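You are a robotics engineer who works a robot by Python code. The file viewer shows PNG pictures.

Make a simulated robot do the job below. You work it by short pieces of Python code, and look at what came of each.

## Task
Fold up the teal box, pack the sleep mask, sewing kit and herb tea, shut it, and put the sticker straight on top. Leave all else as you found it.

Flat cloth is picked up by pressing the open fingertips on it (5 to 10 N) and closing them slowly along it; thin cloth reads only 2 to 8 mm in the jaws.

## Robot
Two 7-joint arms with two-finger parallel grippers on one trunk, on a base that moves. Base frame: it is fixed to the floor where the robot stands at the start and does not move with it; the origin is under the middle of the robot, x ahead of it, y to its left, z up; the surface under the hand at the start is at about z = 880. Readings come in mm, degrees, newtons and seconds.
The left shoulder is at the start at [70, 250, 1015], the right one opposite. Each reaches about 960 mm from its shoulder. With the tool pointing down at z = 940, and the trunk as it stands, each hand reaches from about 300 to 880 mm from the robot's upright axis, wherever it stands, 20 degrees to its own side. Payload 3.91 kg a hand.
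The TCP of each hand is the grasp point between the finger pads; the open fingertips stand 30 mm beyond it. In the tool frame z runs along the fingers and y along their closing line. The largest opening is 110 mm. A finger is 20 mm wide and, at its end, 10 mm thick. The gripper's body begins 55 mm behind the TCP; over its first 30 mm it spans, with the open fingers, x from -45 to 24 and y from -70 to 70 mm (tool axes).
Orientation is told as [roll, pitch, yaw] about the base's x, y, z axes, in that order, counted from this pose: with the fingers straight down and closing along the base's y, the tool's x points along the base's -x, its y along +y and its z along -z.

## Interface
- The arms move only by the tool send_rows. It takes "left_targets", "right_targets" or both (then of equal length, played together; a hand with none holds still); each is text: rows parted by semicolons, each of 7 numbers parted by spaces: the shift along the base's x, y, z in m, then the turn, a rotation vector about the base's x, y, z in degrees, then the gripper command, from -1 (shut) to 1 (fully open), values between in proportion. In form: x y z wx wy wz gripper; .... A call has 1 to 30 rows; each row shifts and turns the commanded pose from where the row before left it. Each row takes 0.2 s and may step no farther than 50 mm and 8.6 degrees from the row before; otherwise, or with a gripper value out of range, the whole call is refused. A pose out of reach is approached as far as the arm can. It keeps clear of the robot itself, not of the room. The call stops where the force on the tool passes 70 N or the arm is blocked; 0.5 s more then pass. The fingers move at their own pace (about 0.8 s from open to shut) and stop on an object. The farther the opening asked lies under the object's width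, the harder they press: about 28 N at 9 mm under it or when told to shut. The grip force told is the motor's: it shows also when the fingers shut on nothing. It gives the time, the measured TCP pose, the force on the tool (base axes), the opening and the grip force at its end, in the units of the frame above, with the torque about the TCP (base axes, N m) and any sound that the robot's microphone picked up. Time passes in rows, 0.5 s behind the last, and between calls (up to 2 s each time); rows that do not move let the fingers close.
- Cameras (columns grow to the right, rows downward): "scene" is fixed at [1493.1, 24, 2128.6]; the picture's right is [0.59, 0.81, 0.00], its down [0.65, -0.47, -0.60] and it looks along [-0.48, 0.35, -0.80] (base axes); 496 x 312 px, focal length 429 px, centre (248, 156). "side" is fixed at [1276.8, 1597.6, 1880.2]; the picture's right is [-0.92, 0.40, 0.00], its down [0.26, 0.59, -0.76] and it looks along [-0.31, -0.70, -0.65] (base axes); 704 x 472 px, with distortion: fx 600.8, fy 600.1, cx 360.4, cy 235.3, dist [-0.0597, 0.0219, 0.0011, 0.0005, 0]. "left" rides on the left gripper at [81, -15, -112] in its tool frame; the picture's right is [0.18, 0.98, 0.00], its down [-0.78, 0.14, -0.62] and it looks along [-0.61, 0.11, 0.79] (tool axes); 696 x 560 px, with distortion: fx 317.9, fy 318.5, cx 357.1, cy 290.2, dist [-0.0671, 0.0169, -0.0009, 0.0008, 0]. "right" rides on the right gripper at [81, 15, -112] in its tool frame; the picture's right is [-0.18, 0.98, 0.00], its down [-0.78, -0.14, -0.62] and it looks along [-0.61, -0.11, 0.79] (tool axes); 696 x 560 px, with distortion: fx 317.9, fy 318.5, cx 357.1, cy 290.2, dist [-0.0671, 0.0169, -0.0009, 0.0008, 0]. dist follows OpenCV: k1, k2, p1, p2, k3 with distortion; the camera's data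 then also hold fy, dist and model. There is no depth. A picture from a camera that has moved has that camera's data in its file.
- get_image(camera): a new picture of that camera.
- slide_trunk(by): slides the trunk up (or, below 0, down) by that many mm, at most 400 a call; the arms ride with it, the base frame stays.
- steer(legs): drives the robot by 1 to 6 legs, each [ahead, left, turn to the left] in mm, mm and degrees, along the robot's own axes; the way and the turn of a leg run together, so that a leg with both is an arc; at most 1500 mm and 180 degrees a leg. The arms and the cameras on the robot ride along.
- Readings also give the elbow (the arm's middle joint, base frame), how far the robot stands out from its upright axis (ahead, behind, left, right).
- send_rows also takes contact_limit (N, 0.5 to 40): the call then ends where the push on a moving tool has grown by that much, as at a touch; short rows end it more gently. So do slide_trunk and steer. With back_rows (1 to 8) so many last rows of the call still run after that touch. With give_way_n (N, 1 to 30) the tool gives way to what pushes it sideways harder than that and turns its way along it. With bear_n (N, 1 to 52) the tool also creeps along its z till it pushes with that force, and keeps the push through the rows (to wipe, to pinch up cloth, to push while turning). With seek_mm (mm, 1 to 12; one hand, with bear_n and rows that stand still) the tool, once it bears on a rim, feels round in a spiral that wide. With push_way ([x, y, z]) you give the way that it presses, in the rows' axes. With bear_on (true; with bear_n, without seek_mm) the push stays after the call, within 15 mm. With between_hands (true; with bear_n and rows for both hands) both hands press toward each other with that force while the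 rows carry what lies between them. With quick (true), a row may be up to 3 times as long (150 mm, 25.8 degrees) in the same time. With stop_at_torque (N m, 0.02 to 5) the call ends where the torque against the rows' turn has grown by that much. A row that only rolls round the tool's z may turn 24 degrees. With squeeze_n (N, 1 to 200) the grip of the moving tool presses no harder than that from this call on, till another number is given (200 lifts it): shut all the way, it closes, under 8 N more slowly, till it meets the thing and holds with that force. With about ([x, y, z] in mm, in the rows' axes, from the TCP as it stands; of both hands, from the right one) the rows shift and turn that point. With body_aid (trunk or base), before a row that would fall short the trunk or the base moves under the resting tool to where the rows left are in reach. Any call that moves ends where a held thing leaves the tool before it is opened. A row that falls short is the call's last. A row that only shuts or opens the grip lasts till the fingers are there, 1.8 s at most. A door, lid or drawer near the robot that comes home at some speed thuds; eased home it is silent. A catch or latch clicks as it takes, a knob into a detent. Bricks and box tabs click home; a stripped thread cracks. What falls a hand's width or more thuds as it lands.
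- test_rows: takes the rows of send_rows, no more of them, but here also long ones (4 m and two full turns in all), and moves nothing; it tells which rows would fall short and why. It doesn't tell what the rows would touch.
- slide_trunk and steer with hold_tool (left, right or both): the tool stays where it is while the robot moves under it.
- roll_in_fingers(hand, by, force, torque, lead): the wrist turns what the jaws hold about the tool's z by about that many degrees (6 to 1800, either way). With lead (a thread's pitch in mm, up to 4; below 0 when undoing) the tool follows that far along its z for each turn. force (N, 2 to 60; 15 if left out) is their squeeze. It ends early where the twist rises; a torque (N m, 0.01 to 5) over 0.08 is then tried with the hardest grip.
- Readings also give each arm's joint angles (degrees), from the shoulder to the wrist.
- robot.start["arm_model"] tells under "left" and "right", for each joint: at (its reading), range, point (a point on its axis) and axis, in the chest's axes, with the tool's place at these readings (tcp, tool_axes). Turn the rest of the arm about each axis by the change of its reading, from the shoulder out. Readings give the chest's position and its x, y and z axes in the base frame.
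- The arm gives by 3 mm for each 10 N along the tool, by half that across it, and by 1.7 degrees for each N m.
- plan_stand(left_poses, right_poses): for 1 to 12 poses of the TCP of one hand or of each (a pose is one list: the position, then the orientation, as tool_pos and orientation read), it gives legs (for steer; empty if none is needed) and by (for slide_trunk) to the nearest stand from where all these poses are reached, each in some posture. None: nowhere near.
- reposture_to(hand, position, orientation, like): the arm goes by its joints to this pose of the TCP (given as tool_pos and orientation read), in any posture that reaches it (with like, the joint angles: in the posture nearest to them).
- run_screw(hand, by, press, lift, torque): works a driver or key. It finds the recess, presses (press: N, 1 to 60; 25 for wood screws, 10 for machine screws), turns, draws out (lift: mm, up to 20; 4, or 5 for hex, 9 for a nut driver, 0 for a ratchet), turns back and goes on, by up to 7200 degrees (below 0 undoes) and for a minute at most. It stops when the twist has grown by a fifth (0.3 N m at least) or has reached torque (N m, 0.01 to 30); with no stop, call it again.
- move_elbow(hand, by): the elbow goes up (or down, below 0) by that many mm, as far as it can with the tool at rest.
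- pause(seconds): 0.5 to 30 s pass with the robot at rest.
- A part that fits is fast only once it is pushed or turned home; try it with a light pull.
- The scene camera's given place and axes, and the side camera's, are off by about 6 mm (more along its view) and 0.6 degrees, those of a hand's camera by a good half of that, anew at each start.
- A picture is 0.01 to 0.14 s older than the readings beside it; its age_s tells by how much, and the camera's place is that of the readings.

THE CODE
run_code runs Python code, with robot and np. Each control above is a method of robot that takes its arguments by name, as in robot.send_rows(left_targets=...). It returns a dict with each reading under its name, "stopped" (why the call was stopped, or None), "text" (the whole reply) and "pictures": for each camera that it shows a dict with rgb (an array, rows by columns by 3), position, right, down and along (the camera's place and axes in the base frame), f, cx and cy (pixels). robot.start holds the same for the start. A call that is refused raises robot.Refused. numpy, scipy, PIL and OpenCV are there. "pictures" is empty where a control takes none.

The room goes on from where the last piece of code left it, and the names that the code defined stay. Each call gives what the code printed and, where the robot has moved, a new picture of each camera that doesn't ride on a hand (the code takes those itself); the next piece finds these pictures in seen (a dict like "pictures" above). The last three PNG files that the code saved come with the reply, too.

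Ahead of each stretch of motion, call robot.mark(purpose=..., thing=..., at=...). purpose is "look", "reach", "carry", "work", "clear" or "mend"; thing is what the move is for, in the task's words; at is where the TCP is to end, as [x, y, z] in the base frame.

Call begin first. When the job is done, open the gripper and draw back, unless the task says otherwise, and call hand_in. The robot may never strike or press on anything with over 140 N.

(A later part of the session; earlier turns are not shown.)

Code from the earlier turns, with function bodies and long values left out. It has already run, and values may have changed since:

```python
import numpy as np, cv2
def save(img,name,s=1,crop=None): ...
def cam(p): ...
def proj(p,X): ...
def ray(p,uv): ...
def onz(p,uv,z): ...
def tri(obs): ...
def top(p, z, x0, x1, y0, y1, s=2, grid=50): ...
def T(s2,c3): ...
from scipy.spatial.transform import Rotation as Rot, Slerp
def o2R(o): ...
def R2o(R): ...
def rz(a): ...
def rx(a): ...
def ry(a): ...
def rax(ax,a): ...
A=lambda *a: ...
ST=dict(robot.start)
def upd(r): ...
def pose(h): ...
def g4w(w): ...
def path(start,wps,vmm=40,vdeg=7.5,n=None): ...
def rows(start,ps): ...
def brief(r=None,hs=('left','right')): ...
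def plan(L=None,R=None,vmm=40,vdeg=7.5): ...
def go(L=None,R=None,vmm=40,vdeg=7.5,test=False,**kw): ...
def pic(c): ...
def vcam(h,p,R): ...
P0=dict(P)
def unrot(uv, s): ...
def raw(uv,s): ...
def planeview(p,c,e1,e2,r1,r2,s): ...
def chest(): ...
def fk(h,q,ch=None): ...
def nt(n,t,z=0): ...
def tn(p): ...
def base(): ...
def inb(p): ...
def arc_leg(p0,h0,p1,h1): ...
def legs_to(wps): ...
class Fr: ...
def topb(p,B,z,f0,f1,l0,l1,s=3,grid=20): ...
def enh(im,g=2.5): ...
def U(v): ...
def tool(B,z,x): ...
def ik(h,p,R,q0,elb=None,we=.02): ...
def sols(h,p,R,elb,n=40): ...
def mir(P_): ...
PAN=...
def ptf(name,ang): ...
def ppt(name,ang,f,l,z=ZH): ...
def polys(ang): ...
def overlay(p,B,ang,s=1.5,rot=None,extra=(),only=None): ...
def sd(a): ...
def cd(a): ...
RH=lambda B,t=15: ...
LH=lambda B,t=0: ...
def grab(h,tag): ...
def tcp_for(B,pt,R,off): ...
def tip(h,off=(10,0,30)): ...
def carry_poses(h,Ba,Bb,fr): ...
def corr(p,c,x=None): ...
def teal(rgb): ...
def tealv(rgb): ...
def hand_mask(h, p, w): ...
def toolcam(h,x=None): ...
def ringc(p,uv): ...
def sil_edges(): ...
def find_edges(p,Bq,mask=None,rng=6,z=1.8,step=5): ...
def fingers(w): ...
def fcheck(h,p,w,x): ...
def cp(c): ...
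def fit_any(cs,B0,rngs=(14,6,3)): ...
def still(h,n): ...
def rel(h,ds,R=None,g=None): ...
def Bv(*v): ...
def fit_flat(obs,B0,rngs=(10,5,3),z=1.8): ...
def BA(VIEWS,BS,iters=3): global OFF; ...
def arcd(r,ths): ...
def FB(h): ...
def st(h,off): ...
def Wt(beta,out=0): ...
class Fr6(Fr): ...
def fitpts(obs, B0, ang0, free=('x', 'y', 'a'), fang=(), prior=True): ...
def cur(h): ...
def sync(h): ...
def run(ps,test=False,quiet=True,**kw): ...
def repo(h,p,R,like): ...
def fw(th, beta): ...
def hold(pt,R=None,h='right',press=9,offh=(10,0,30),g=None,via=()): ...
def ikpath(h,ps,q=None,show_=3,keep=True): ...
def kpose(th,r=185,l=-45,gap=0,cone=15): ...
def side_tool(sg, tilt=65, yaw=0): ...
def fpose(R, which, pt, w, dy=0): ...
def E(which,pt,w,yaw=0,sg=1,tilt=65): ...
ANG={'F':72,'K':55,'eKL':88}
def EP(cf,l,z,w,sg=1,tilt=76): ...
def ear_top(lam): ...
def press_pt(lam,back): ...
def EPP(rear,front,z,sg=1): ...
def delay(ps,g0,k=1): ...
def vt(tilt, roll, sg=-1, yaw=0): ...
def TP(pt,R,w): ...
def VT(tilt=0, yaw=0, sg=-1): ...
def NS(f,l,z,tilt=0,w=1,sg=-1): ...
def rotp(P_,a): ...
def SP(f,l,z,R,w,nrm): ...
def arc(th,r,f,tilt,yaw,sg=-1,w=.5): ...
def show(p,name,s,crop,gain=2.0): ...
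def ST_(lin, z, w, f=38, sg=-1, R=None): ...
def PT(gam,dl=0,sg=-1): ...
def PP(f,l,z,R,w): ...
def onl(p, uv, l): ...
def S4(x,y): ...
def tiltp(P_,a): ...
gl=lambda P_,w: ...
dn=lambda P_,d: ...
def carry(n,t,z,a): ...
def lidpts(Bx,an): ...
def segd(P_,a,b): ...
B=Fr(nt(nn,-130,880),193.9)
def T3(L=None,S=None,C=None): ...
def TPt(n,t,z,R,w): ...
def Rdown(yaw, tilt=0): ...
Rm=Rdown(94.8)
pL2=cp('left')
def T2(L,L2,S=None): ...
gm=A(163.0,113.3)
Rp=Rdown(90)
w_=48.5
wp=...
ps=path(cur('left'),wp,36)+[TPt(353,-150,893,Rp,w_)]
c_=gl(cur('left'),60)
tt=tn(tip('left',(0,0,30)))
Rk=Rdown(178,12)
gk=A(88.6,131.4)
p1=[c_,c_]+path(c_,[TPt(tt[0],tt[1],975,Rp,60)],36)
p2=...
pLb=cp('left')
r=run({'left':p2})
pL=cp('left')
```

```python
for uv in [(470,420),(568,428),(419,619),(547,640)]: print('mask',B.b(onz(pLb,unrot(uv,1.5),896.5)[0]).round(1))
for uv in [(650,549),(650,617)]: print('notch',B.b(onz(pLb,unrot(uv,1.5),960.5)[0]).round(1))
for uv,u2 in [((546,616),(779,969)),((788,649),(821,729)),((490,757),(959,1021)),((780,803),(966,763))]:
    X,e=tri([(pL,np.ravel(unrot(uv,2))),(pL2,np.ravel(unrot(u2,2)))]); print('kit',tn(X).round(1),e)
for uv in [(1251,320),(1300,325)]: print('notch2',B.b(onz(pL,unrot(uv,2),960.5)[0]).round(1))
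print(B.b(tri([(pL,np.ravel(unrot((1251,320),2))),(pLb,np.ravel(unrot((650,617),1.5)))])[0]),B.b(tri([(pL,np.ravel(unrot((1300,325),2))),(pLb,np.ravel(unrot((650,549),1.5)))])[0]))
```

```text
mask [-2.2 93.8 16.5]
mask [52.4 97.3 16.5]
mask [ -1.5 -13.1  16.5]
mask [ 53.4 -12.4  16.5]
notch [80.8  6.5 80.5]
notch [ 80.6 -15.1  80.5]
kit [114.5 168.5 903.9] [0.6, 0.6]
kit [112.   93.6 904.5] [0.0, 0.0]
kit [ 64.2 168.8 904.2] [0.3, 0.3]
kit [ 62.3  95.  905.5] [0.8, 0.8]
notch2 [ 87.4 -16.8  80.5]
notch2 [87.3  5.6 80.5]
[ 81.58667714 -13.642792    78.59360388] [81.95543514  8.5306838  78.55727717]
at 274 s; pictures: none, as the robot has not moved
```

```python
B=Fr(B.w((0,-2.5,0)),B.a)
gk=A(88.3,131.5)
ps=[TPt(gk[0],gk[1],z,Rk,86) for z in (916,904,898.7)]+[TPt(gk[0],gk[1],898.7,Rk,69)]*3
r=run({'left':ps}); print(tn(tip('left',(0,0,30))),ST['left_width'],ST['left_grip_force'],ST['left_wrist_force'])
zk=tn(tip('left',(0,0,30)))[2]
if 70<ST['left_width']<78:
    Rp=Rdown(180,12); w_=69
    def BP(f,l,z,R,w): return (B.w((f,l,z))-R@A(0,0,30),R,g4w(w))
    wp=[TPt(90,128,935,Rk,w_),TPt(130,60,985,Rk,w_),TPt(270,-100,1003,Rp,w_),BP(0,30,112,Rp,w_),BP(-28,34,85,Rp,w_),BP(-37,35,45,Rp,w_),BP(-37,35,22,Rp,w_)]
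    ps=path(cur('left'),wp,36)+[BP(-37,35,14,Rp,w_)]
    run({'left':ps},test=True); q=ikpath('left',ps,show_=5)
```

```text
[ 89.48387811 131.21013136 900.45561667] 73.7 13.1 [0.5, 0.8, 1.3]
17 rows; every row is in reach
0 [  80.   64. -102.  137.   59.  -76.   76.] e 0.0 elb [ 444. -602.  348.] wr [ 334. -257.  270.] tcp [ 294. -256.   84.]
5 [ 86.  39. -95. 120.  72. -83.  82.] e 0.0 elb [ 311. -487.  362.] wr [ 239. -126.  327.] tcp [ 199. -125.  141.]
10 [ 87.  17. -93.  88.  75. -82.  73.] e 0.0 elb [ 246. -349.  361.] wr [111.  -5. 334.] tcp [ 72.  -5. 148.]
15 [ 79.   2. -95.  54.  74. -72.  56.] e 0.0 elb [ 241. -245.  308.] wr [  9.  35. 237.] tcp [-31.  35.  51.]
16 [ 78.   2. -95.  54.  74. -72.  56.] e 0.0 elb [ 242. -243.  303.] wr [  9.  35. 229.] tcp [-31.  35.  43.]
at 277 s; pictures: scene, side
```

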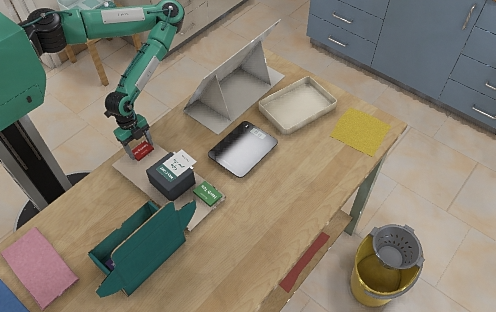

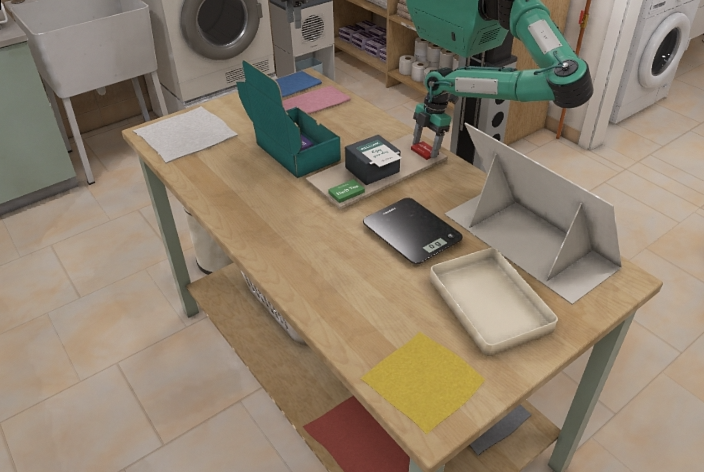

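```python
robot.mark(purpose='carry',thing='sewing kit',at=[float(x) for x in BP(-37,35,8,Rp,w_)[0]])
r=run({'left':ps}); st('left',(0,0,30))
if not r['stopped']:
    r=run({'left':[BP(-37,35,z,Rp,w_) for z in (11.5,9,6.5,4.5,3)]},contact_limit=2.5); st('left',(0,0,30))
pL=cp('left'); save(overlay(pL,B,ANG,1.5),'a.png')
```

```text
left tip [-36.9  34.4  13.5] F [-0.1 -0.1 -0.5] w 73.7 None
  > stopped in row 5 (left hand): the force on the tool changed by as much as was asked; the commanded pose now lies on the row's line, as far along as the tool got
left tip [-37.8  35.2   7.9] F [0.5 0.2 0.1] w 73.7 stopped in row 5 (left hand): the force on the tool changed by as much as was asked; the commanded pose now lies on the row's line, as far along as the tool got
at 283 s; pictures: scene, side, a.png
```

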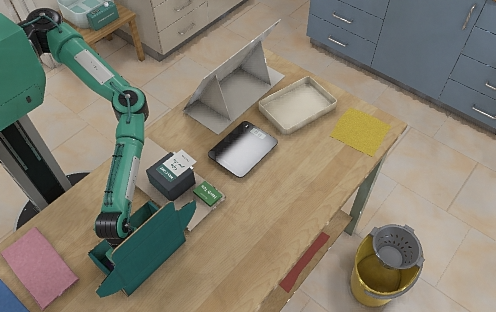

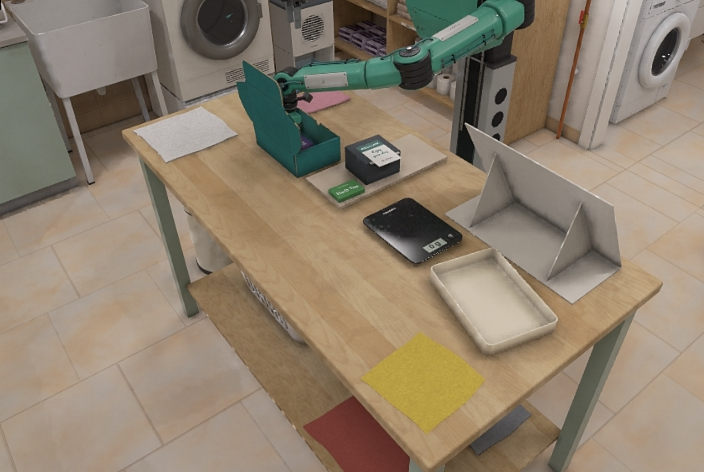

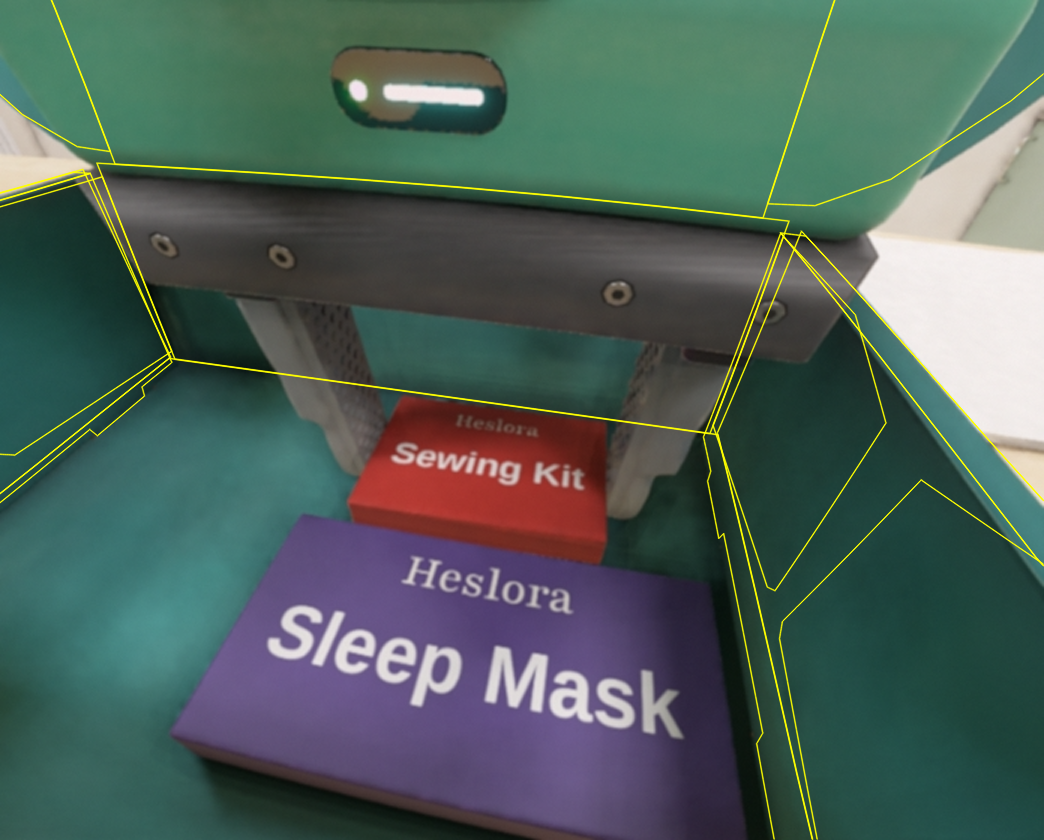

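```python
c_=gl(cur('left'),82); tb=B.b(tip('left',(0,0,30)))
Rt=Rdown(176.8,8); gt=A(397.2,153.5)
p1=[c_,c_]+path(c_,[BP(tb[0]+6,tb[1],50,Rp,82)],36)
p2=path(p1[-1],[BP(-18,25,100,Rp,80),BP(-12,-40,118,Rdown(179,11),76),TPt(392,40,990,Rdown(178,9),72),TPt(396,135,960,Rt,70),TPt(gt[0],gt[1],935,Rt,70)],40,8.4)
run({'left':p1+p2+[TPt(gt[0],gt[1],899,Rt,70)]},test=True)
robot.mark(purpose='clear',thing='sewing kit',at=[float(x) for x in p1[-1][0]])
r=run({'left':p1})
robot.mark(purpose='reach',thing='herb tea',at=[float(x) for x in TPt(gt[0],gt[1],899,Rt,70)[0]])
r=run({'left':p2}); brief(hs=('left',))
pL3=cp('left'); show(pL3,'a.png',2,(0,0,696,560),1.2)
```

```text
15 rows; every row is in reach
t 287.4 stopped: None
  left [781.0, 351.2, 964.5] [0.2, -8.0, 10.6] F [-0.3, -0.1, -0.3] M [0.0, 0.0, -0.01] w 70.6 0.1 elb [408.5, 477.2, 1216.4] q [81.4, 39.2, -92.3, 76.8, 80.3, -74.4, 35.9]
  > left joints allow a turn about the tool's z of: [200.0, -140.0]
  > stops so far: 1, the hardest at 88 N
at 287 s; pictures: scene, side, a.png
```

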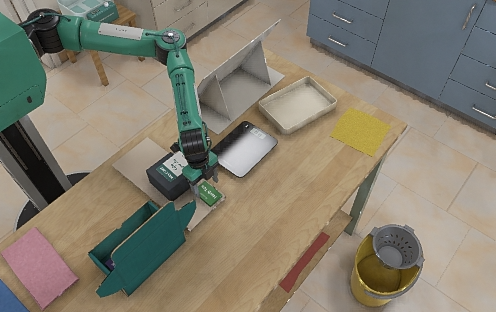

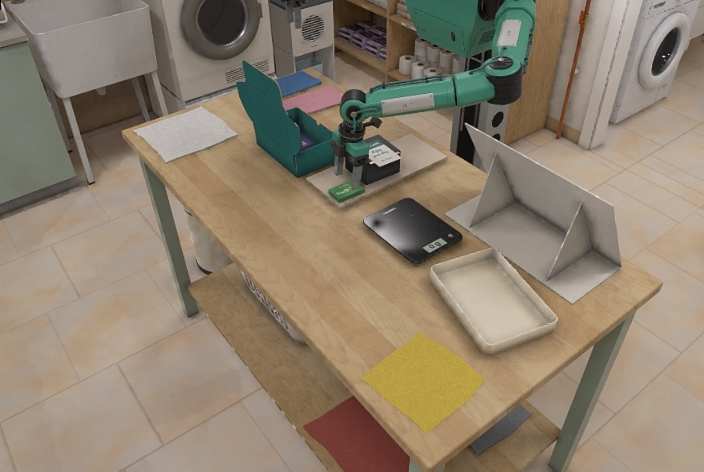

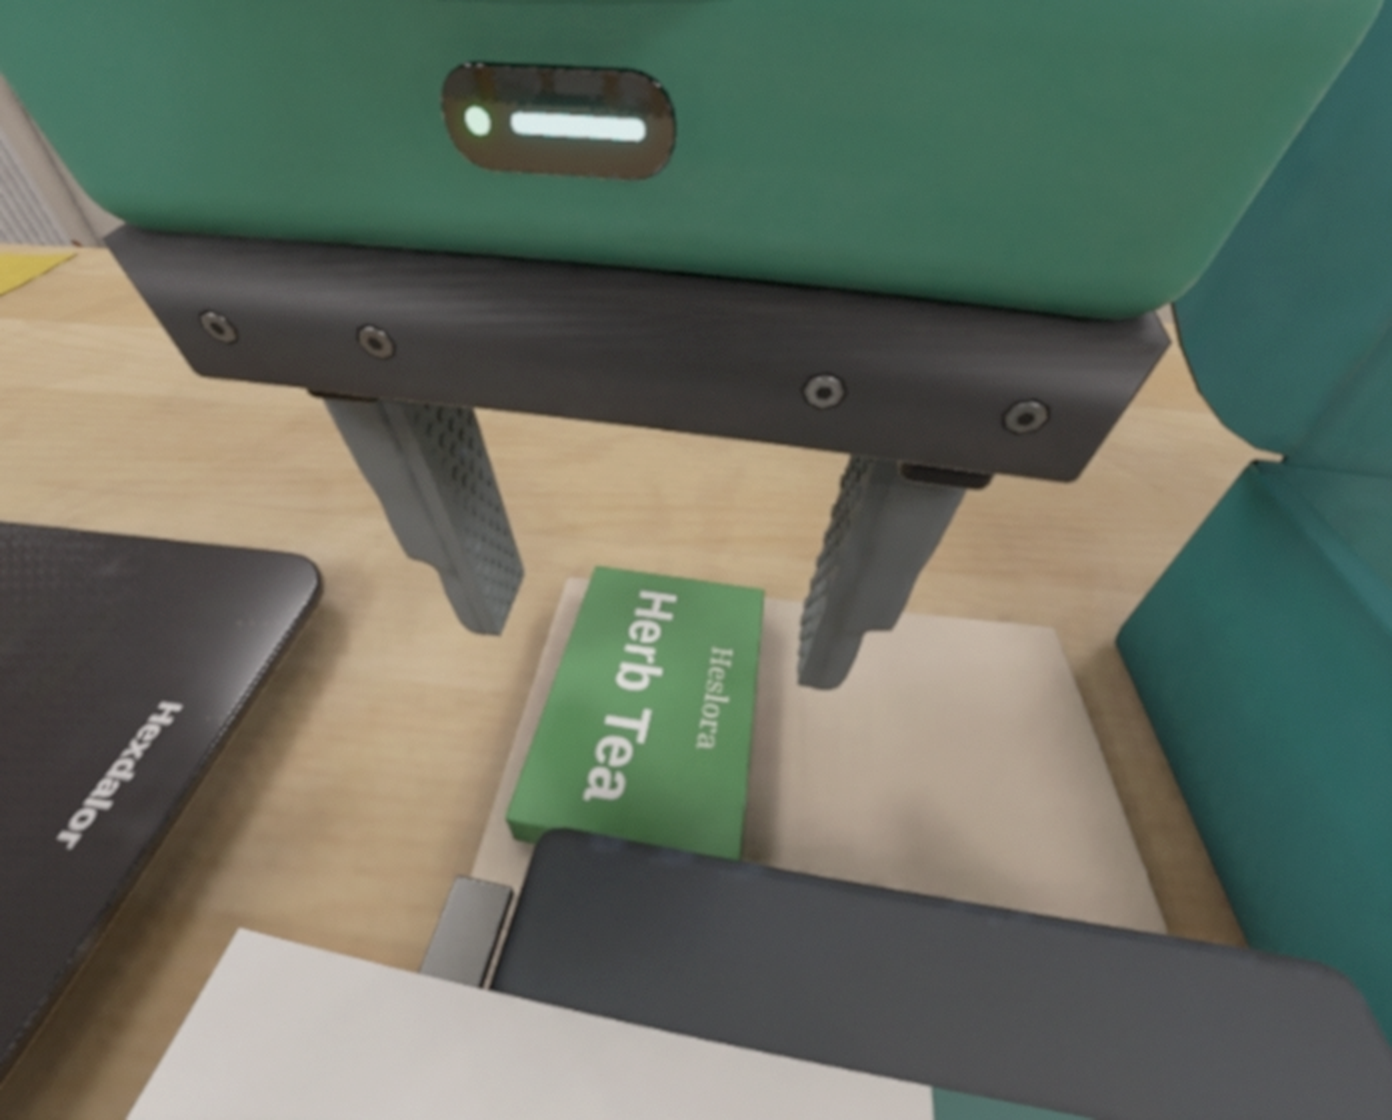

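```python
cs=np.array([tn(onz(pL3,unrot(uv,2),907.5)[0]) for uv in [(596,567),(764,590),(508,820)]]); print(cs.round(1))
ct=(cs[1]+cs[2])/2; print(ct)
print('sticker free F',tn(onz(pL3,unrot((239,928),2),972)[0]).round(1),'bar',tn(onz(pL3,unrot((455,877),2),971)[0]).round(1),tn(onz(pL3,unrot((511,886),2),971)[0]).round(1),'band F',tn(onz(pL3,unrot((931,1087),2),972)[0]).round(1))
X,e=tri([(pL3,np.ravel(unrot((931,1087),2))),(pL2,np.ravel(unrot((208,526),2)))]); print(tn(X).round(1),e)
gt=ct[:2]
ps=[TPt(gt[0],gt[1],z,Rt,68) for z in (916,904,898)]+[TPt(gt[0],gt[1],898,Rt,49)]*3
if abs(gt[0]-397)<5 and abs(gt[1]-153.5)<4:
    r=run({'left':ps}); print(tn(tip('left',(0,0,30))),ST['left_width'],ST['left_grip_force'],ST['left_wrist_force'])
Rp=Rdown(180,8); w_=49
wp=[TPt(gt[0],gt[1]-3,930,Rt,w_),TPt(392,80,980,Rdown(178,8),w_),BP(-8,-120,115,Rp,w_),BP(-6,-68,100,Rp,w_),BP(-6,-63,60,Rp,w_),BP(-6,-63,24,Rp,w_)]
pl_=path(cur('left'),wp,34)+[BP(-6,-63,14,Rp,w_)]
RW=Rdown(180,15)
wr=[BP(90,150,170,Rdown(176,8),44),BP(42,115,105,RW,40),BP(33,115,70,RW,40)]
pr_=path(cur('right'),wr,40,n=len(pl_))
run({'left':pl_,'right':pr_},test=True); q=ikpath('right',pr_+[BP(22,115,28,RW,40),BP(132,115,28,RW,40)],show_=4)
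```

```text
[[439.6 177.6 907.5]
 [436.8 122.7 907.5]
 [355.7 181.5 907.5]]
[396.27617252 152.13229014 907.5       ]
sticker free F [313.7 191.6 972. ] bar [323.3 168.2 971. ] [323.2 160.8 971. ] band F [308.4 111.  972. ]
[308.1 110.1 973. ] [1.1, 1.1]
[396.11328559 153.1157371  898.17774587] 54.4 16.6 [0.5, 1.4, 1.5]
11 rows; every row is in reach
0 [  83.   61.  -69.  117.   92. -104.   64.] e 0.0 elb [421. 589. 364.] wr [206. 302. 458.] tcp [202. 303. 268.]
4 [ 81.  44. -74. 108.  82. -99.  67.] e 0.0 elb [336. 515. 342.] wr [151. 202. 413.] tcp [132. 204. 224.]
8 [ 78.  32. -80.  96.  69. -89.  64.] e 0.0 elb [291. 445. 312.] wr [106. 126. 341.] tcp [ 64. 126. 156.]
12 [ 68.  35. -85. 108.  56. -84.  74.] e 0.0 elb [317. 462. 259.] wr [189. 115. 240.] tcp [140. 115.  57.]
at 289 s; pictures: scene, side
```

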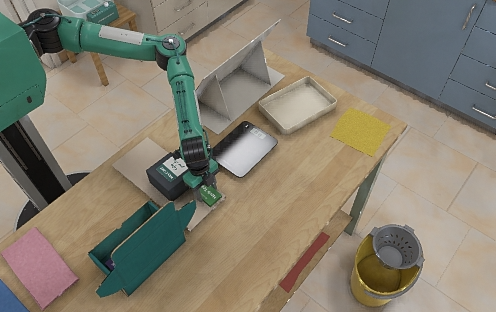

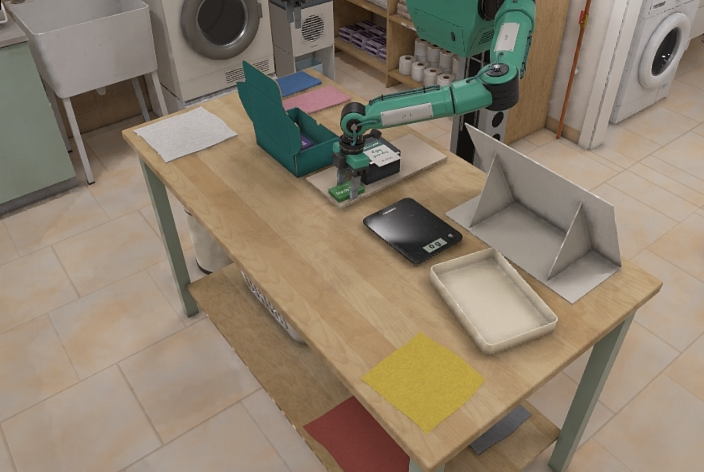

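```python
robot.mark(purpose='carry',thing='herb tea',at=[float(x) for x in BP(-6,-63,7,Rp,w_)[0]])
r=run({'left':pl_,'right':pr_}); st('left',(0,0,30)); st('right',(0,0,30))
if not r['stopped']:
    r=run({'left':[BP(-6,-63,z,Rp,w_) for z in (11,8.5,6,4,2.5)]},contact_limit=2.5); st('left',(0,0,30)); sync('right')
pL=cp('left'); pR=cp('right'); save(np.concatenate([overlay(pL,B,ANG,1.2),overlay(pR,B,ANG,1.2)],1),'a.png')
```

```text
left tip [ -4.2 -60.9  13.5] F [ 0.1 -0.2  0.2] w 54.4 None
right tip [ 34.3 116.6  69.7] F [-0.4  0.1 -0.8] w 40.1 None
  > stopped in row 5 (left hand): the force on the tool changed by as much as was asked; the commanded pose now lies on the row's line, as far along as the tool got
left tip [ -5.2 -62.9   5.7] F [-0.2  0.3  0.8] w 54.4 stopped in row 5 (left hand): the force on the tool changed by as much as was asked; the commanded pose now lies on the row's line, as far along as the tool got
at 294 s; pictures: scene, side, a.png
```

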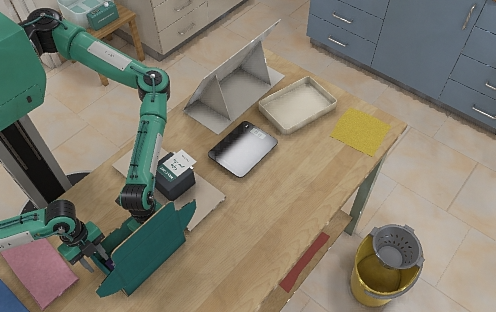

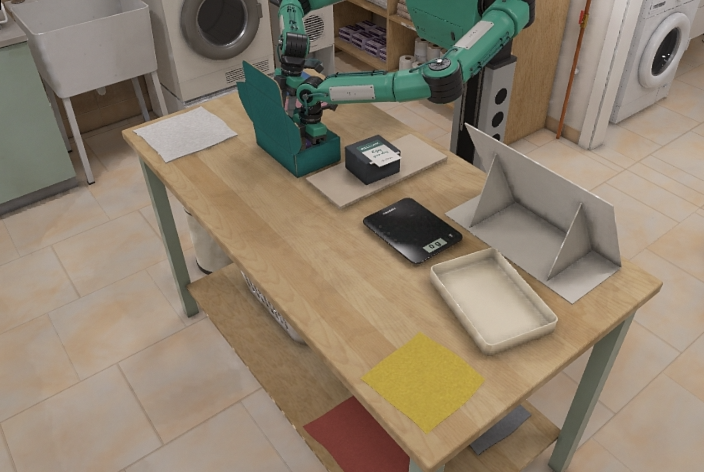

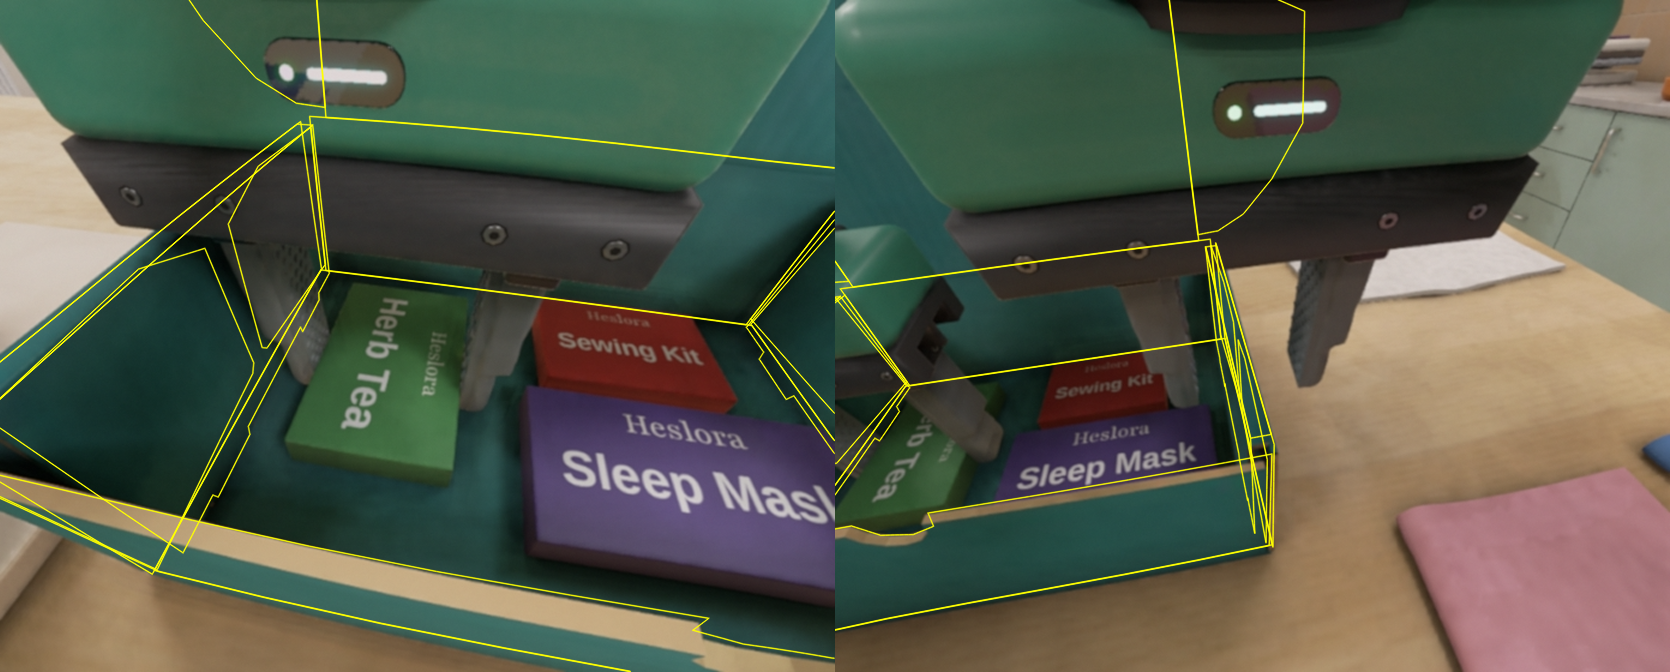

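```python
B0_=B; tb=B.b(tip('left',(0,0,30)))
cL=gl(cur('left'),60)
upL=BP(tb[0]+3,tb[1],100,Rp,60)
rg=[BP(28,115.3,48,RW,34),BP(24,115.3,30,RW,30)]; gripR=BP(24,115.3,30,RW,1)
B=Fr(B0_.w((110,0,0)),B0_.a)
gripR1=BP(24,115.3,30.5,RW,1)
Rs=side_tool(-1,70)
def slerp(Ra,Rb,u): return Rot.from_rotvec(u*Rot.from_matrix(Rb@Ra.T).as_rotvec()).as_matrix()@Ra
print(np.degrees(Rot.from_matrix(Rs@Rp.T).magnitude()))
pre=E(1,(-112,-166,146),60,0,-1,70)
wl=[TPt(378,20,1012,slerp(Rp,Rs,.15),60),TPt(388,95,1030,slerp(Rp,Rs,.42),60),TPt(405,100,1030,slerp(Rp,Rs,.85),60),E(1,(-113,-192,148),60,0,-1,70),pre]
pl_=[cL,cL]+path(cL,[upL],36); k=len(pl_); pl_+=path(upL,wl,40,8.4); n=len(pl_); print(k,n)
for i,p in enumerate(pl_): print(i,tn(p[0]+p[1]@A(0,0,30)).round(),end='; ')
k0=10
pull=[(gripR[0]+(gripR1[0]-gripR[0])*u,RW,gripR[2]) for u in (.06,.2,.4,.6,.8,.94,1)]
pr_=rg+[gripR]*(k0-2)+pull; pr_+=[gripR1]*(n-len(pr_)); print(len(pr_))
run({'left':pl_,'right':pr_},test=True); q=ikpath('left',pl_,show_=4)
```

```text
113.3311112326829
5 20
0 [383. -65. 886.]; 1 [383. -65. 886.]; 2 [382. -65. 917.]; 3 [381. -65. 949.]; 4 [380. -65. 980.]; 5 [379. -30. 993.]; 6 [ 378.    5. 1006.]; 7 [ 379.   31. 1014.]; 8 [ 382.   51. 1019.]; 9 [ 384.   71. 1024.]; 10 [ 387.   91. 1029.]; 11 [ 390.   95. 1030.]; 12 [ 392.   96. 1029.]; 13 [ 394.   97. 1029.]; 14 [ 397.   97. 1029.]; 15 [ 401.   98. 1030.]; 16 [ 404.  100. 1030.]; 17 [ 407.   87. 1029.]; 18 [ 410.   70. 1028.]; 19 [ 410.   38. 1026.]; 20
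20 rows; every row is in reach
0 [ 77.  17. -94.  70.  74. -74.  56.] e 0.0 elb [ 143. -347.  299.] wr [-84. -64. 224.] tcp [-111.  -63.   35.]
4 [ 84.  19. -91.  75.  78. -82.  57.] e 0.0 elb [ 139. -360.  346.] wr [-81. -63. 318.] tcp [-108.  -63.  130.]
8 [ 82.  32. -81.  69.  97. -87.  58.] e 0.0 elb [ 174. -444.  340.] wr [-133. -237.  350.] tcp [-116. -186.  168.]
12 [ 77.  34. -73.  56. 114. -90.  65.] e 0.0 elb [ 188. -461.  316.] wr [-167. -353.  322.] tcp [-130. -241.  173.]
16 [ 70.  36. -66.  50. 130. -86.  80.] e 0.0 elb [ 204. -469.  280.] wr [-162. -414.  262.] tcp [-140. -253.  165.]
19 [ 64.  35. -63.  57. 136. -72.  94.] e 0.0 elb [ 215. -468.  247.] wr [-142. -373.  221.] tcp [-142. -194.  156.]
at 294 s; pictures: scene, side
```

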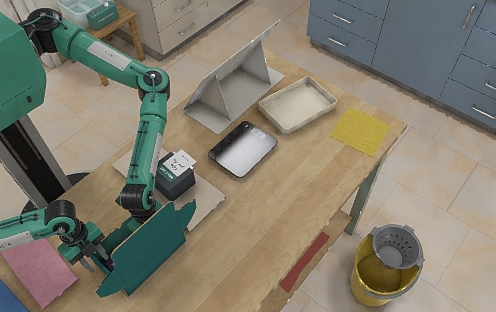

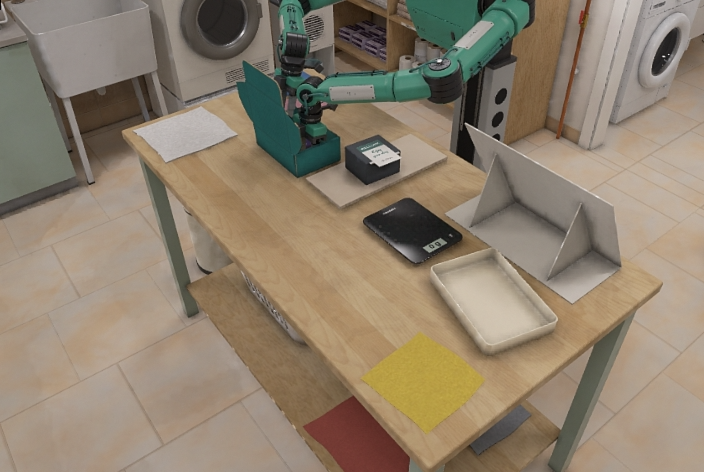

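```python
pS=cp('side'); pC=cp('scene')
show(pS,'a.png',5,(435,110,635,310),1.2); show(pC,'b.png',7,(165,10,295,145),1.2)
print([k for k in P0])
```

```text
['scene', 'side', 'left', 'right']
at 294 s; pictures: a.png, b.png
```

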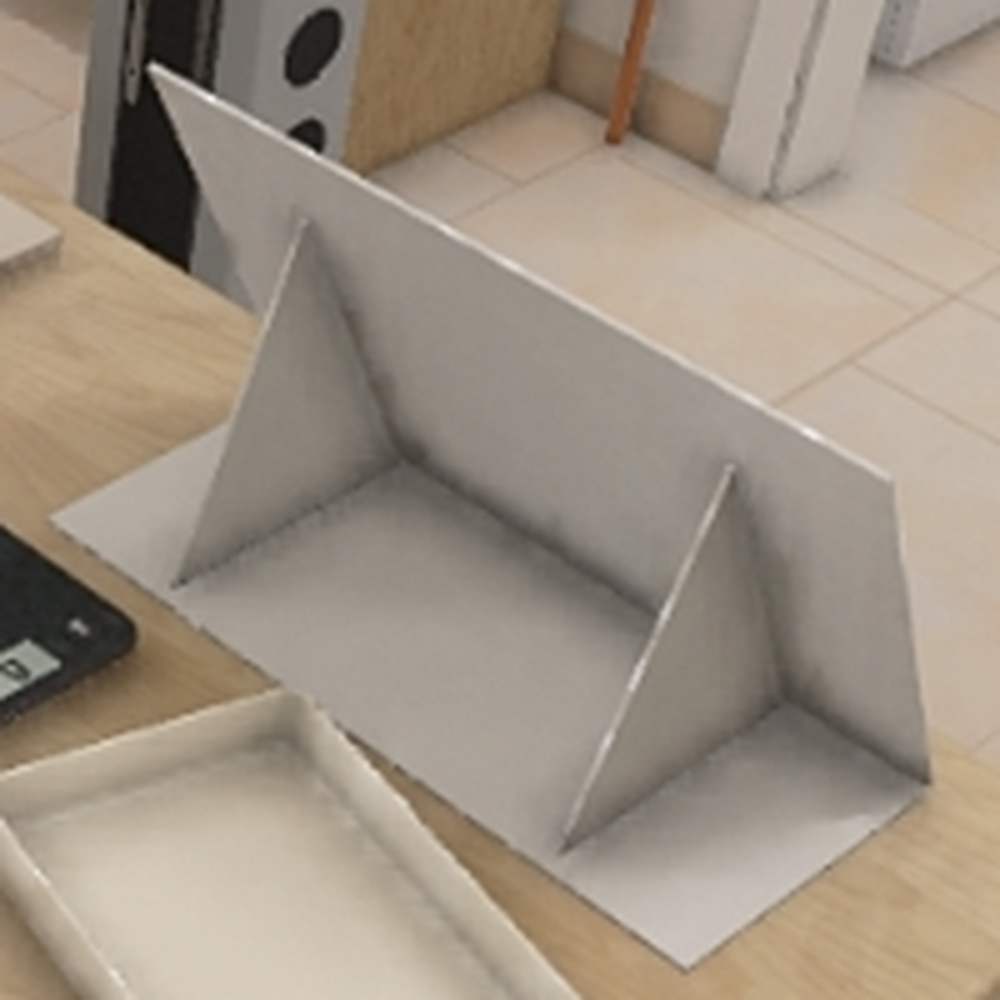

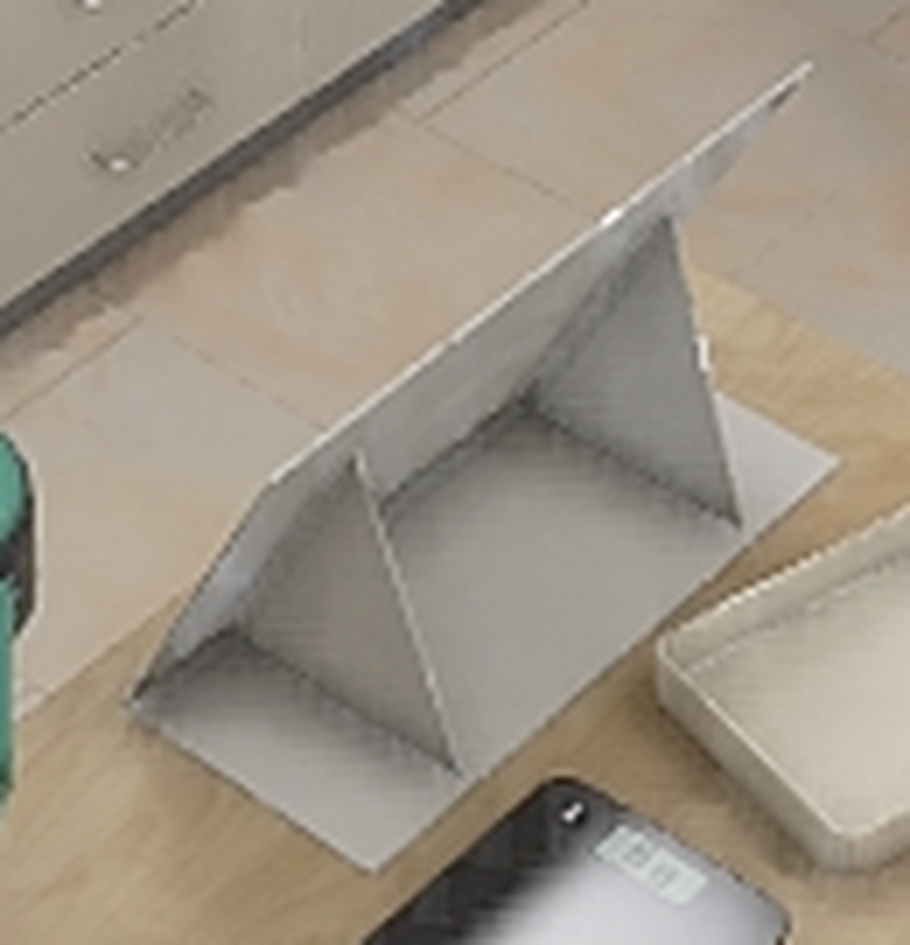

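```python
def TS(S,C): return tri([(pS,np.ravel(raw((435*5+S[0],110*5+S[1]),5))),(pC,np.ravel(raw((165*7+C[0],10*7+C[1]),7)))])
tl,e=TS((150,65),(272,482)); print(tn(tl).round(),e)
tr_,e=TS((892,482),(810,63)); print(tn(tr_).round(),e)
bl=onz(pC,raw((165*7+130,70+703),7),882)[0]; print(tn(bl).round())
bb,e=TS((50,520),(373,872)); print(tn(bb).round(),e)
br=onz(pS,raw((435*5+930,550+782),5),882)[0]; print(tn(br).round())
STAND=np.array([bl+(br-bl)*u+((tl+(tr_-tl)*u)-(bl+(br-bl)*u))*v for u in np.linspace(0,.5,8) for v in np.linspace(0,1,15)])
def clear(h,ps,q=None,P_=None,step=2):
    q=np.array(ST[h+'_joint angles'] if q is None else q,float); P_=STAND if P_ is None else P_; o=[]
    for i,p in enumerate(ps):
        q,e=ik(h,p[0],p[1],q); pts=fk(h,q)[2]
        if i%step==0 or i==len(ps)-1: o.append((i,int(segd(P_,pts[1],pts[3])),int(segd(P_,pts[3],pts[5])),int(segd(P_,pts[5],p[0])),tn(pts[3]).round().astype(int).tolist()))
    for x in o: print(x)
    return q
q=clear('left',pl_)
```

```text
[ 196.  378. 1142.] [0.1, 0.1]
[ 197.  799. 1143.] [1.7, 1.7]
[ 46. 383. 882.]
[236. 379. 880.] [0.3, 0.3]
[ 45. 795. 882.]
(0, 177, 177, 469, [125, 219, 1179])
(2, 175, 175, 468, [127, 225, 1194])
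(4, 180, 180, 470, [129, 232, 1226])
(6, 150, 150, 397, [109, 289, 1227])
(8, 142, 133, 347, [94, 317, 1220])
(10, 139, 112, 307, [84, 332, 1212])
(12, 135, 94, 289, [80, 333, 1196])
(14, 130, 74, 270, [74, 336, 1179])
(16, 128, 56, 251, [64, 342, 1160])
(18, 125, 57, 243, [52, 346, 1135])
(19, 122, 69, 255, [53, 340, 1127])
at 294 s; pictures: none, as the robot has not moved
```

```python
B=Fr(B0_.w((55,0,0)),B0_.a); TI=60
gripR1=BP(24,115.3,30.5,RW,1)
Rs=side_tool(-1,TI)
pre=E(1,(-112,-166,146),60,0,-1,TI)
wl=[TPt(378,20,1012,slerp(Rp,Rs,.17),60),TPt(400,85,1028,slerp(Rp,Rs,.5),60),TPt(445,78,1030,slerp(Rp,Rs,.88),60),E(1,(-113,-188,148),60,0,-1,TI),pre]
pl_=[cL,cL]+path(cL,[upL],36); k=len(pl_); pl_+=path(upL,wl,40,8.4); n=len(pl_); print(k,n)
for i,p in enumerate(pl_): print(i,tn(p[0]+p[1]@A(0,0,30)).round(),end='; ')
k0=11
pull=[(gripR[0]+(gripR1[0]-gripR[0])*u,RW,gripR[2]) for u in (.15,.5,.85,1)]
pr_=rg+[gripR]*(k0-2)+pull; pr_+=[gripR1]*(n-len(pr_)); print(len(pr_))
run({'left':pl_,'right':pr_},test=True); q=clear('left',pl_)
# distance of finger tips, body corners and camera from the (moving) lid
def handpts(P_):
    w=(P_[2]+1)*55; L_=[(a*10,b*(w/2+c),z) for a in(1,-1) for b in(1,-1) for c in(0,13) for z in(30,0,-30)]+[(x,y,z) for x in(24,-24) for y in(-65,0,65) for z in(-55,-85)]+[(-45,y,-72) for y in(-30,30)]+[(x,y,z) for x in(66,100) for y in(-35,5) for z in(-100,-135)]
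    return P_[0]+np.array(L_)@P_[1].T
def dense(Bx,an,ks=('lid','T','DL','DR')):
    out=[]
    for k in ks:
        v=np.array(PAN[k][2],float); R_,t_=ptf(k,an)
        g=np.array([(x,y) for x in np.arange(v[:,0].min(),v[:,0].max()+1,5) for y in np.arange(v[:,1].min(),v[:,1].max()+1,5) if cv2.pointPolygonTest(v.astype(np.float32),(float(x),float(y)),False)>=0])
        out.append(np.c_[g,np.full(len(g),1.3)]@R_.T+t_)
    return Bx.w(np.concatenate(out))
from scipy.spatial import cKDTree
D0=dense(B0_,ANG)
print([int(cKDTree(D0+(pr_[i][0]-gripR[0])*A(1,1,0)*(i>=k0)).query(handpts(pl_[i]))[0].min()) for i in range(n)])
```

```text
5 19
0 [383. -65. 886.]; 1 [383. -65. 886.]; 2 [382. -65. 917.]; 3 [381. -65. 949.]; 4 [380. -65. 980.]; 5 [379. -30. 993.]; 6 [ 378.    5. 1006.]; 7 [ 381.   29. 1014.]; 8 [ 385.   43. 1017.]; 9 [ 390.   58. 1021.]; 10 [ 396.   73. 1025.]; 11 [ 402.   85. 1028.]; 12 [ 410.   83. 1028.]; 13 [ 419.   81. 1029.]; 14 [ 428.   80. 1029.]; 15 [ 437.   79. 1030.]; 16 [ 447.   76. 1030.]; 17 [ 460.   65. 1029.]; 18 [ 465.   38. 1026.]; 19
19 rows; every row is in reach
(0, 177, 177, 469, [125, 219, 1179])
(2, 175, 175, 468, [127, 225, 1194])
(4, 180, 180, 470, [129, 232, 1226])
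(6, 150, 150, 397, [109, 289, 1228])
(8, 142, 136, 355, [98, 310, 1221])
(10, 138, 120, 324, [91, 320, 1212])
(12, 134, 108, 309, [91, 316, 1201])
(14, 132, 100, 301, [94, 306, 1188])
(16, 131, 95, 294, [95, 298, 1175])
(18, 135, 110, 307, [99, 281, 1160])
[48, 48, 50, 53, 56, 48, 43, 42, 33, 30, 33, 22, 4, 25, 39, 33, 28, 16, 12]
at 294 s; pictures: scene, side
```

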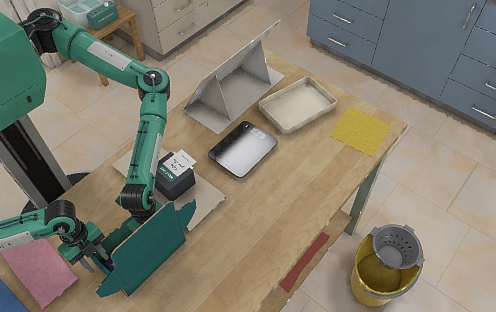

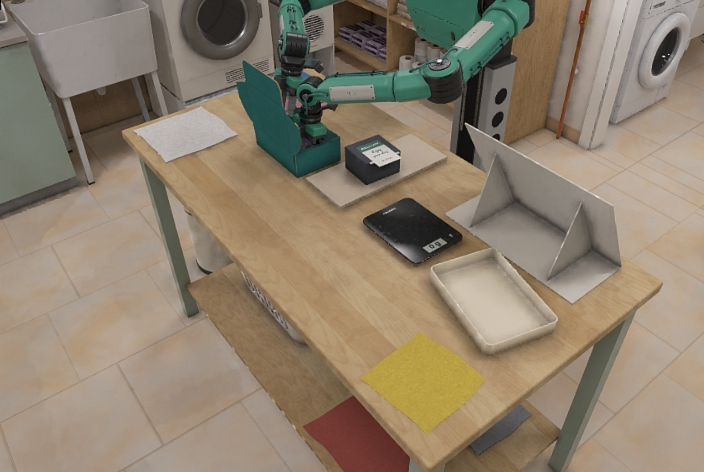

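```python
wl=[TPt(378,20,1012,slerp(Rp,Rs,.17),60),TPt(400,102,1028,slerp(Rp,Rs,.5),60),TPt(445,86,1030,slerp(Rp,Rs,.88),60),E(1,(-113,-190,148),60,0,-1,TI),pre]
pl_=[cL,cL]+path(cL,[upL],36); pl_+=path(upL,wl,40,8.4); n=len(pl_)
pr_=rg+[gripR]*(k0-2)+pull; pr_+=[gripR1]*(n-len(pr_))
print([int(cKDTree(D0+(pr_[i][0]-gripR[0])*A(1,1,0)*(i>=k0)).query(handpts(pl_[i]))[0].min()) for i in range(n)])
robot.mark(purpose='clear',thing='herb tea',at=[float(x) for x in upL[0]])
r=run({'left':pl_[:5],'right':pr_[:5]}); st('right',(0,0,30))
robot.mark(purpose='reach',thing='teal box, left dust flap',at=[float(x) for x in pre[0]])
r=run({'left':pl_[5:],'right':pr_[5:]}); st('right',(0,0,30)); st('left',(0,0,30)); print(tn(ST['left_elbow']).round(),ST['right_moment'])
pL=cp('left'); pR=cp('right'); save(np.concatenate([overlay(pL,B,ANG,1.2),overlay(pR,B,ANG,1.2)],1),'a.png')
pS=cp('side'); save(overlay(pS,B,ANG,4),'b.png',1,crop=(900,150,1700,800))
```

```text
[48, 48, 50, 53, 56, 48, 43, 42, 33, 33, 36, 35, 19, 34, 49, 42, 34, 19, 12]
right tip [-32.4 115.1  35.3] F [0.8 0.8 9.6] w 9.0 None
right tip [ 22.4 113.6  35.4] F [-4.8 -0.4  7.7] w 9.0 None
left tip [-143.5 -166.9  145.6] F [ 0.5 -0.5 -0.2] w 60.4 None
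[  94.  288. 1155.] [0.05, 0.16, -0.15]
at 299 s; pictures: scene, side, a.png, b.png
```

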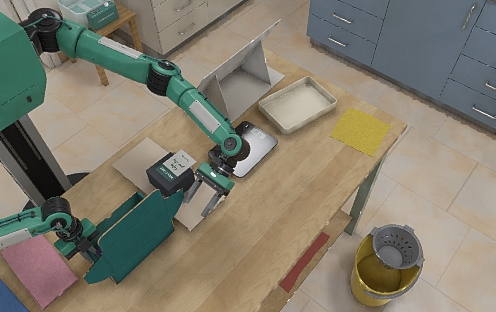

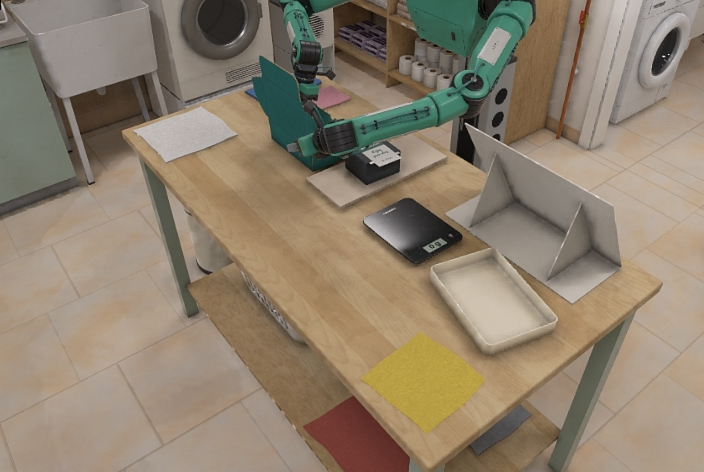

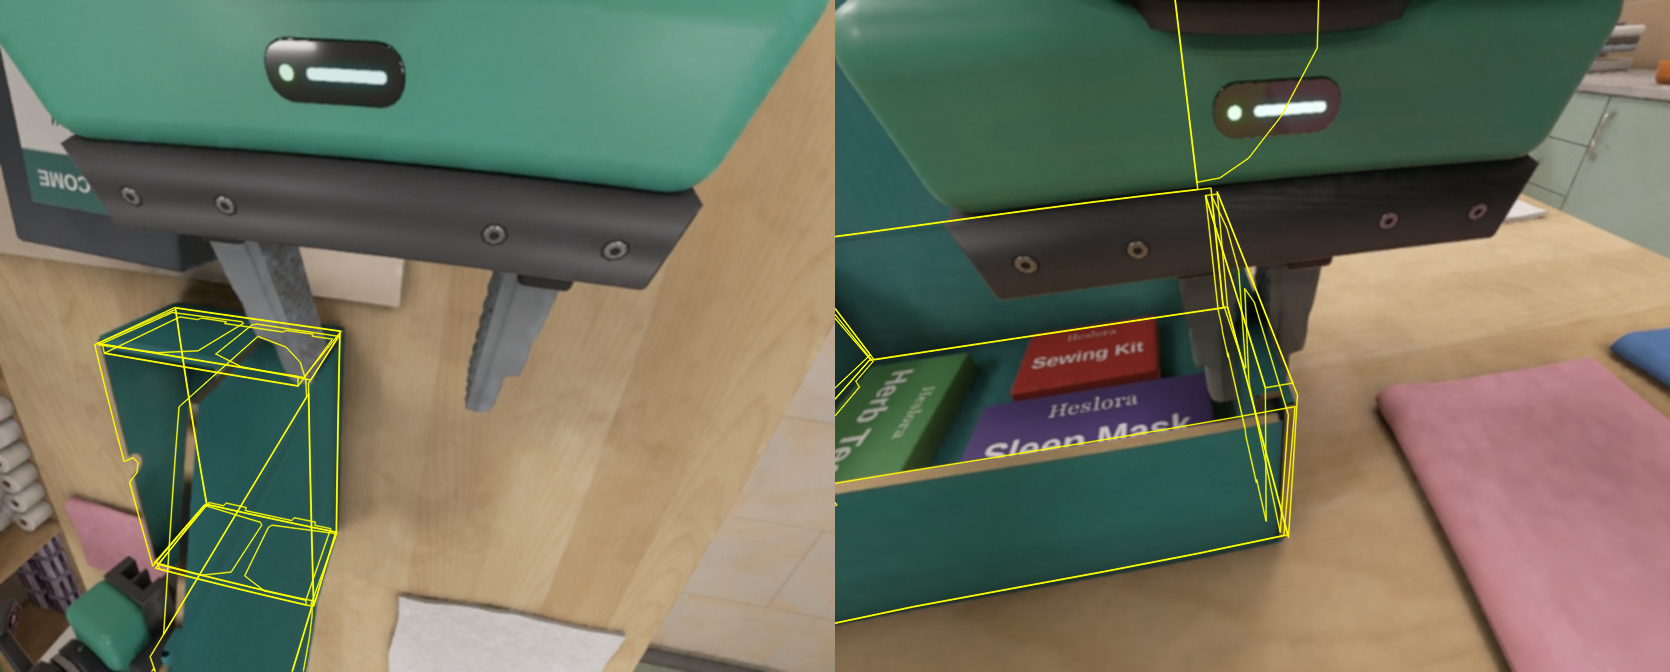

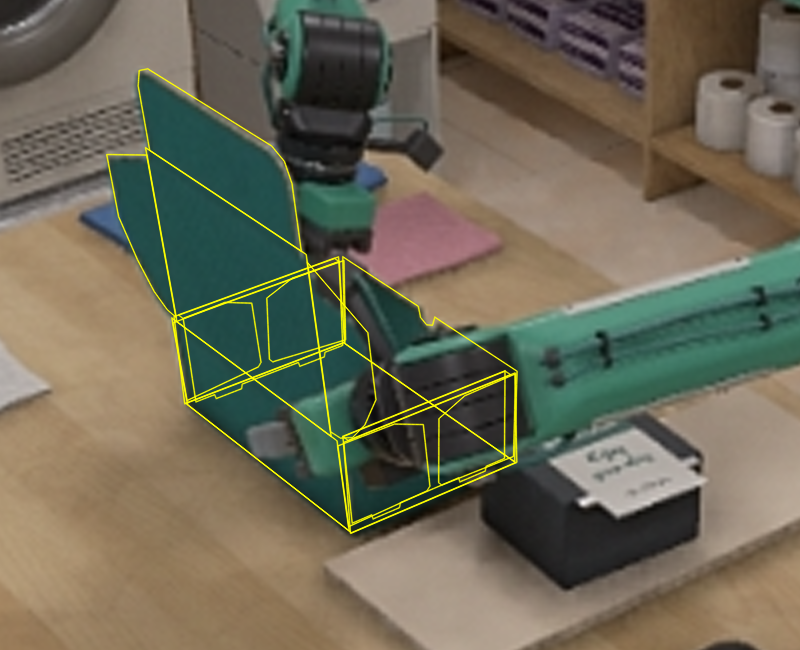

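```python
B=Fr(B.w((-1.5,-.5,0)),B.a)
zf=146
wp1=[E(1,(-96,-164,zf),62,0,-1,TI),E(1,(-77,-161,zf),64,0,-1,TI),E(1,(-53,-154,zf),66,0,-1,TI),E(1,(-41,-138,zf),68,0,-1,TI),E(1,(-39,-121,zf),68,0,-1,TI),E(1,(-41,-105,zf),68,0,-1,TI+1)]
wp2=[E(1,(-43,-91,zf),62,0,-1,TI+2),E(1,(-48,-79,zf),50,0,-1,TI+3),E(1,(-57,-69,zf),38,0,-1,TI+4),E(1,(-70,-65,zf),23,0,-1,TI+4),E(1,(-82.5,-65,zf),7,0,-1,TI+4)]
ps=delay(path(cur('left'),wp1,14)+wp2+[wp2[-1]],cur('left')[2]); print(len(ps))
Dl=dense(B,ANG,('lid','T')); print([int(cKDTree(Dl).query(handpts(p)[24:])[0].min()) for p in ps])
run({'left':ps},test=True)
robot.mark(purpose='work',thing='teal box, left dust flap',at=[float(x) for x in ps[-1][0]])
r=run({'left':ps}); st('right',(0,0,30)); st('left',(0,0,30)); print(tn(ST['left_elbow']).round(),ST['left_grip_force'])
an=dict(ANG,DR=175)
pL=cp('left'); save(overlay(pL,B,an,1.5),'a.png')
pS=cp('side'); save(overlay(pS,B,an,4),'b.png',1,crop=(900,150,1700,800))
```

```text
15
[121, 119, 113, 109, 99, 88, 75, 62, 50, 40, 30, 25, 24, 24, 24]
15 rows; every row is in reach
right tip [ 23.7 114.6  35.2] F [-0.7  0.2  7.7] w 9.0 None
left tip [-85.1 -64.1 146.7] F [1.9 0.1 0.8] w 9.6 None
[  77.  301. 1129.] 8.5
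at 303 s; pictures: scene, side, a.png, b.png
```

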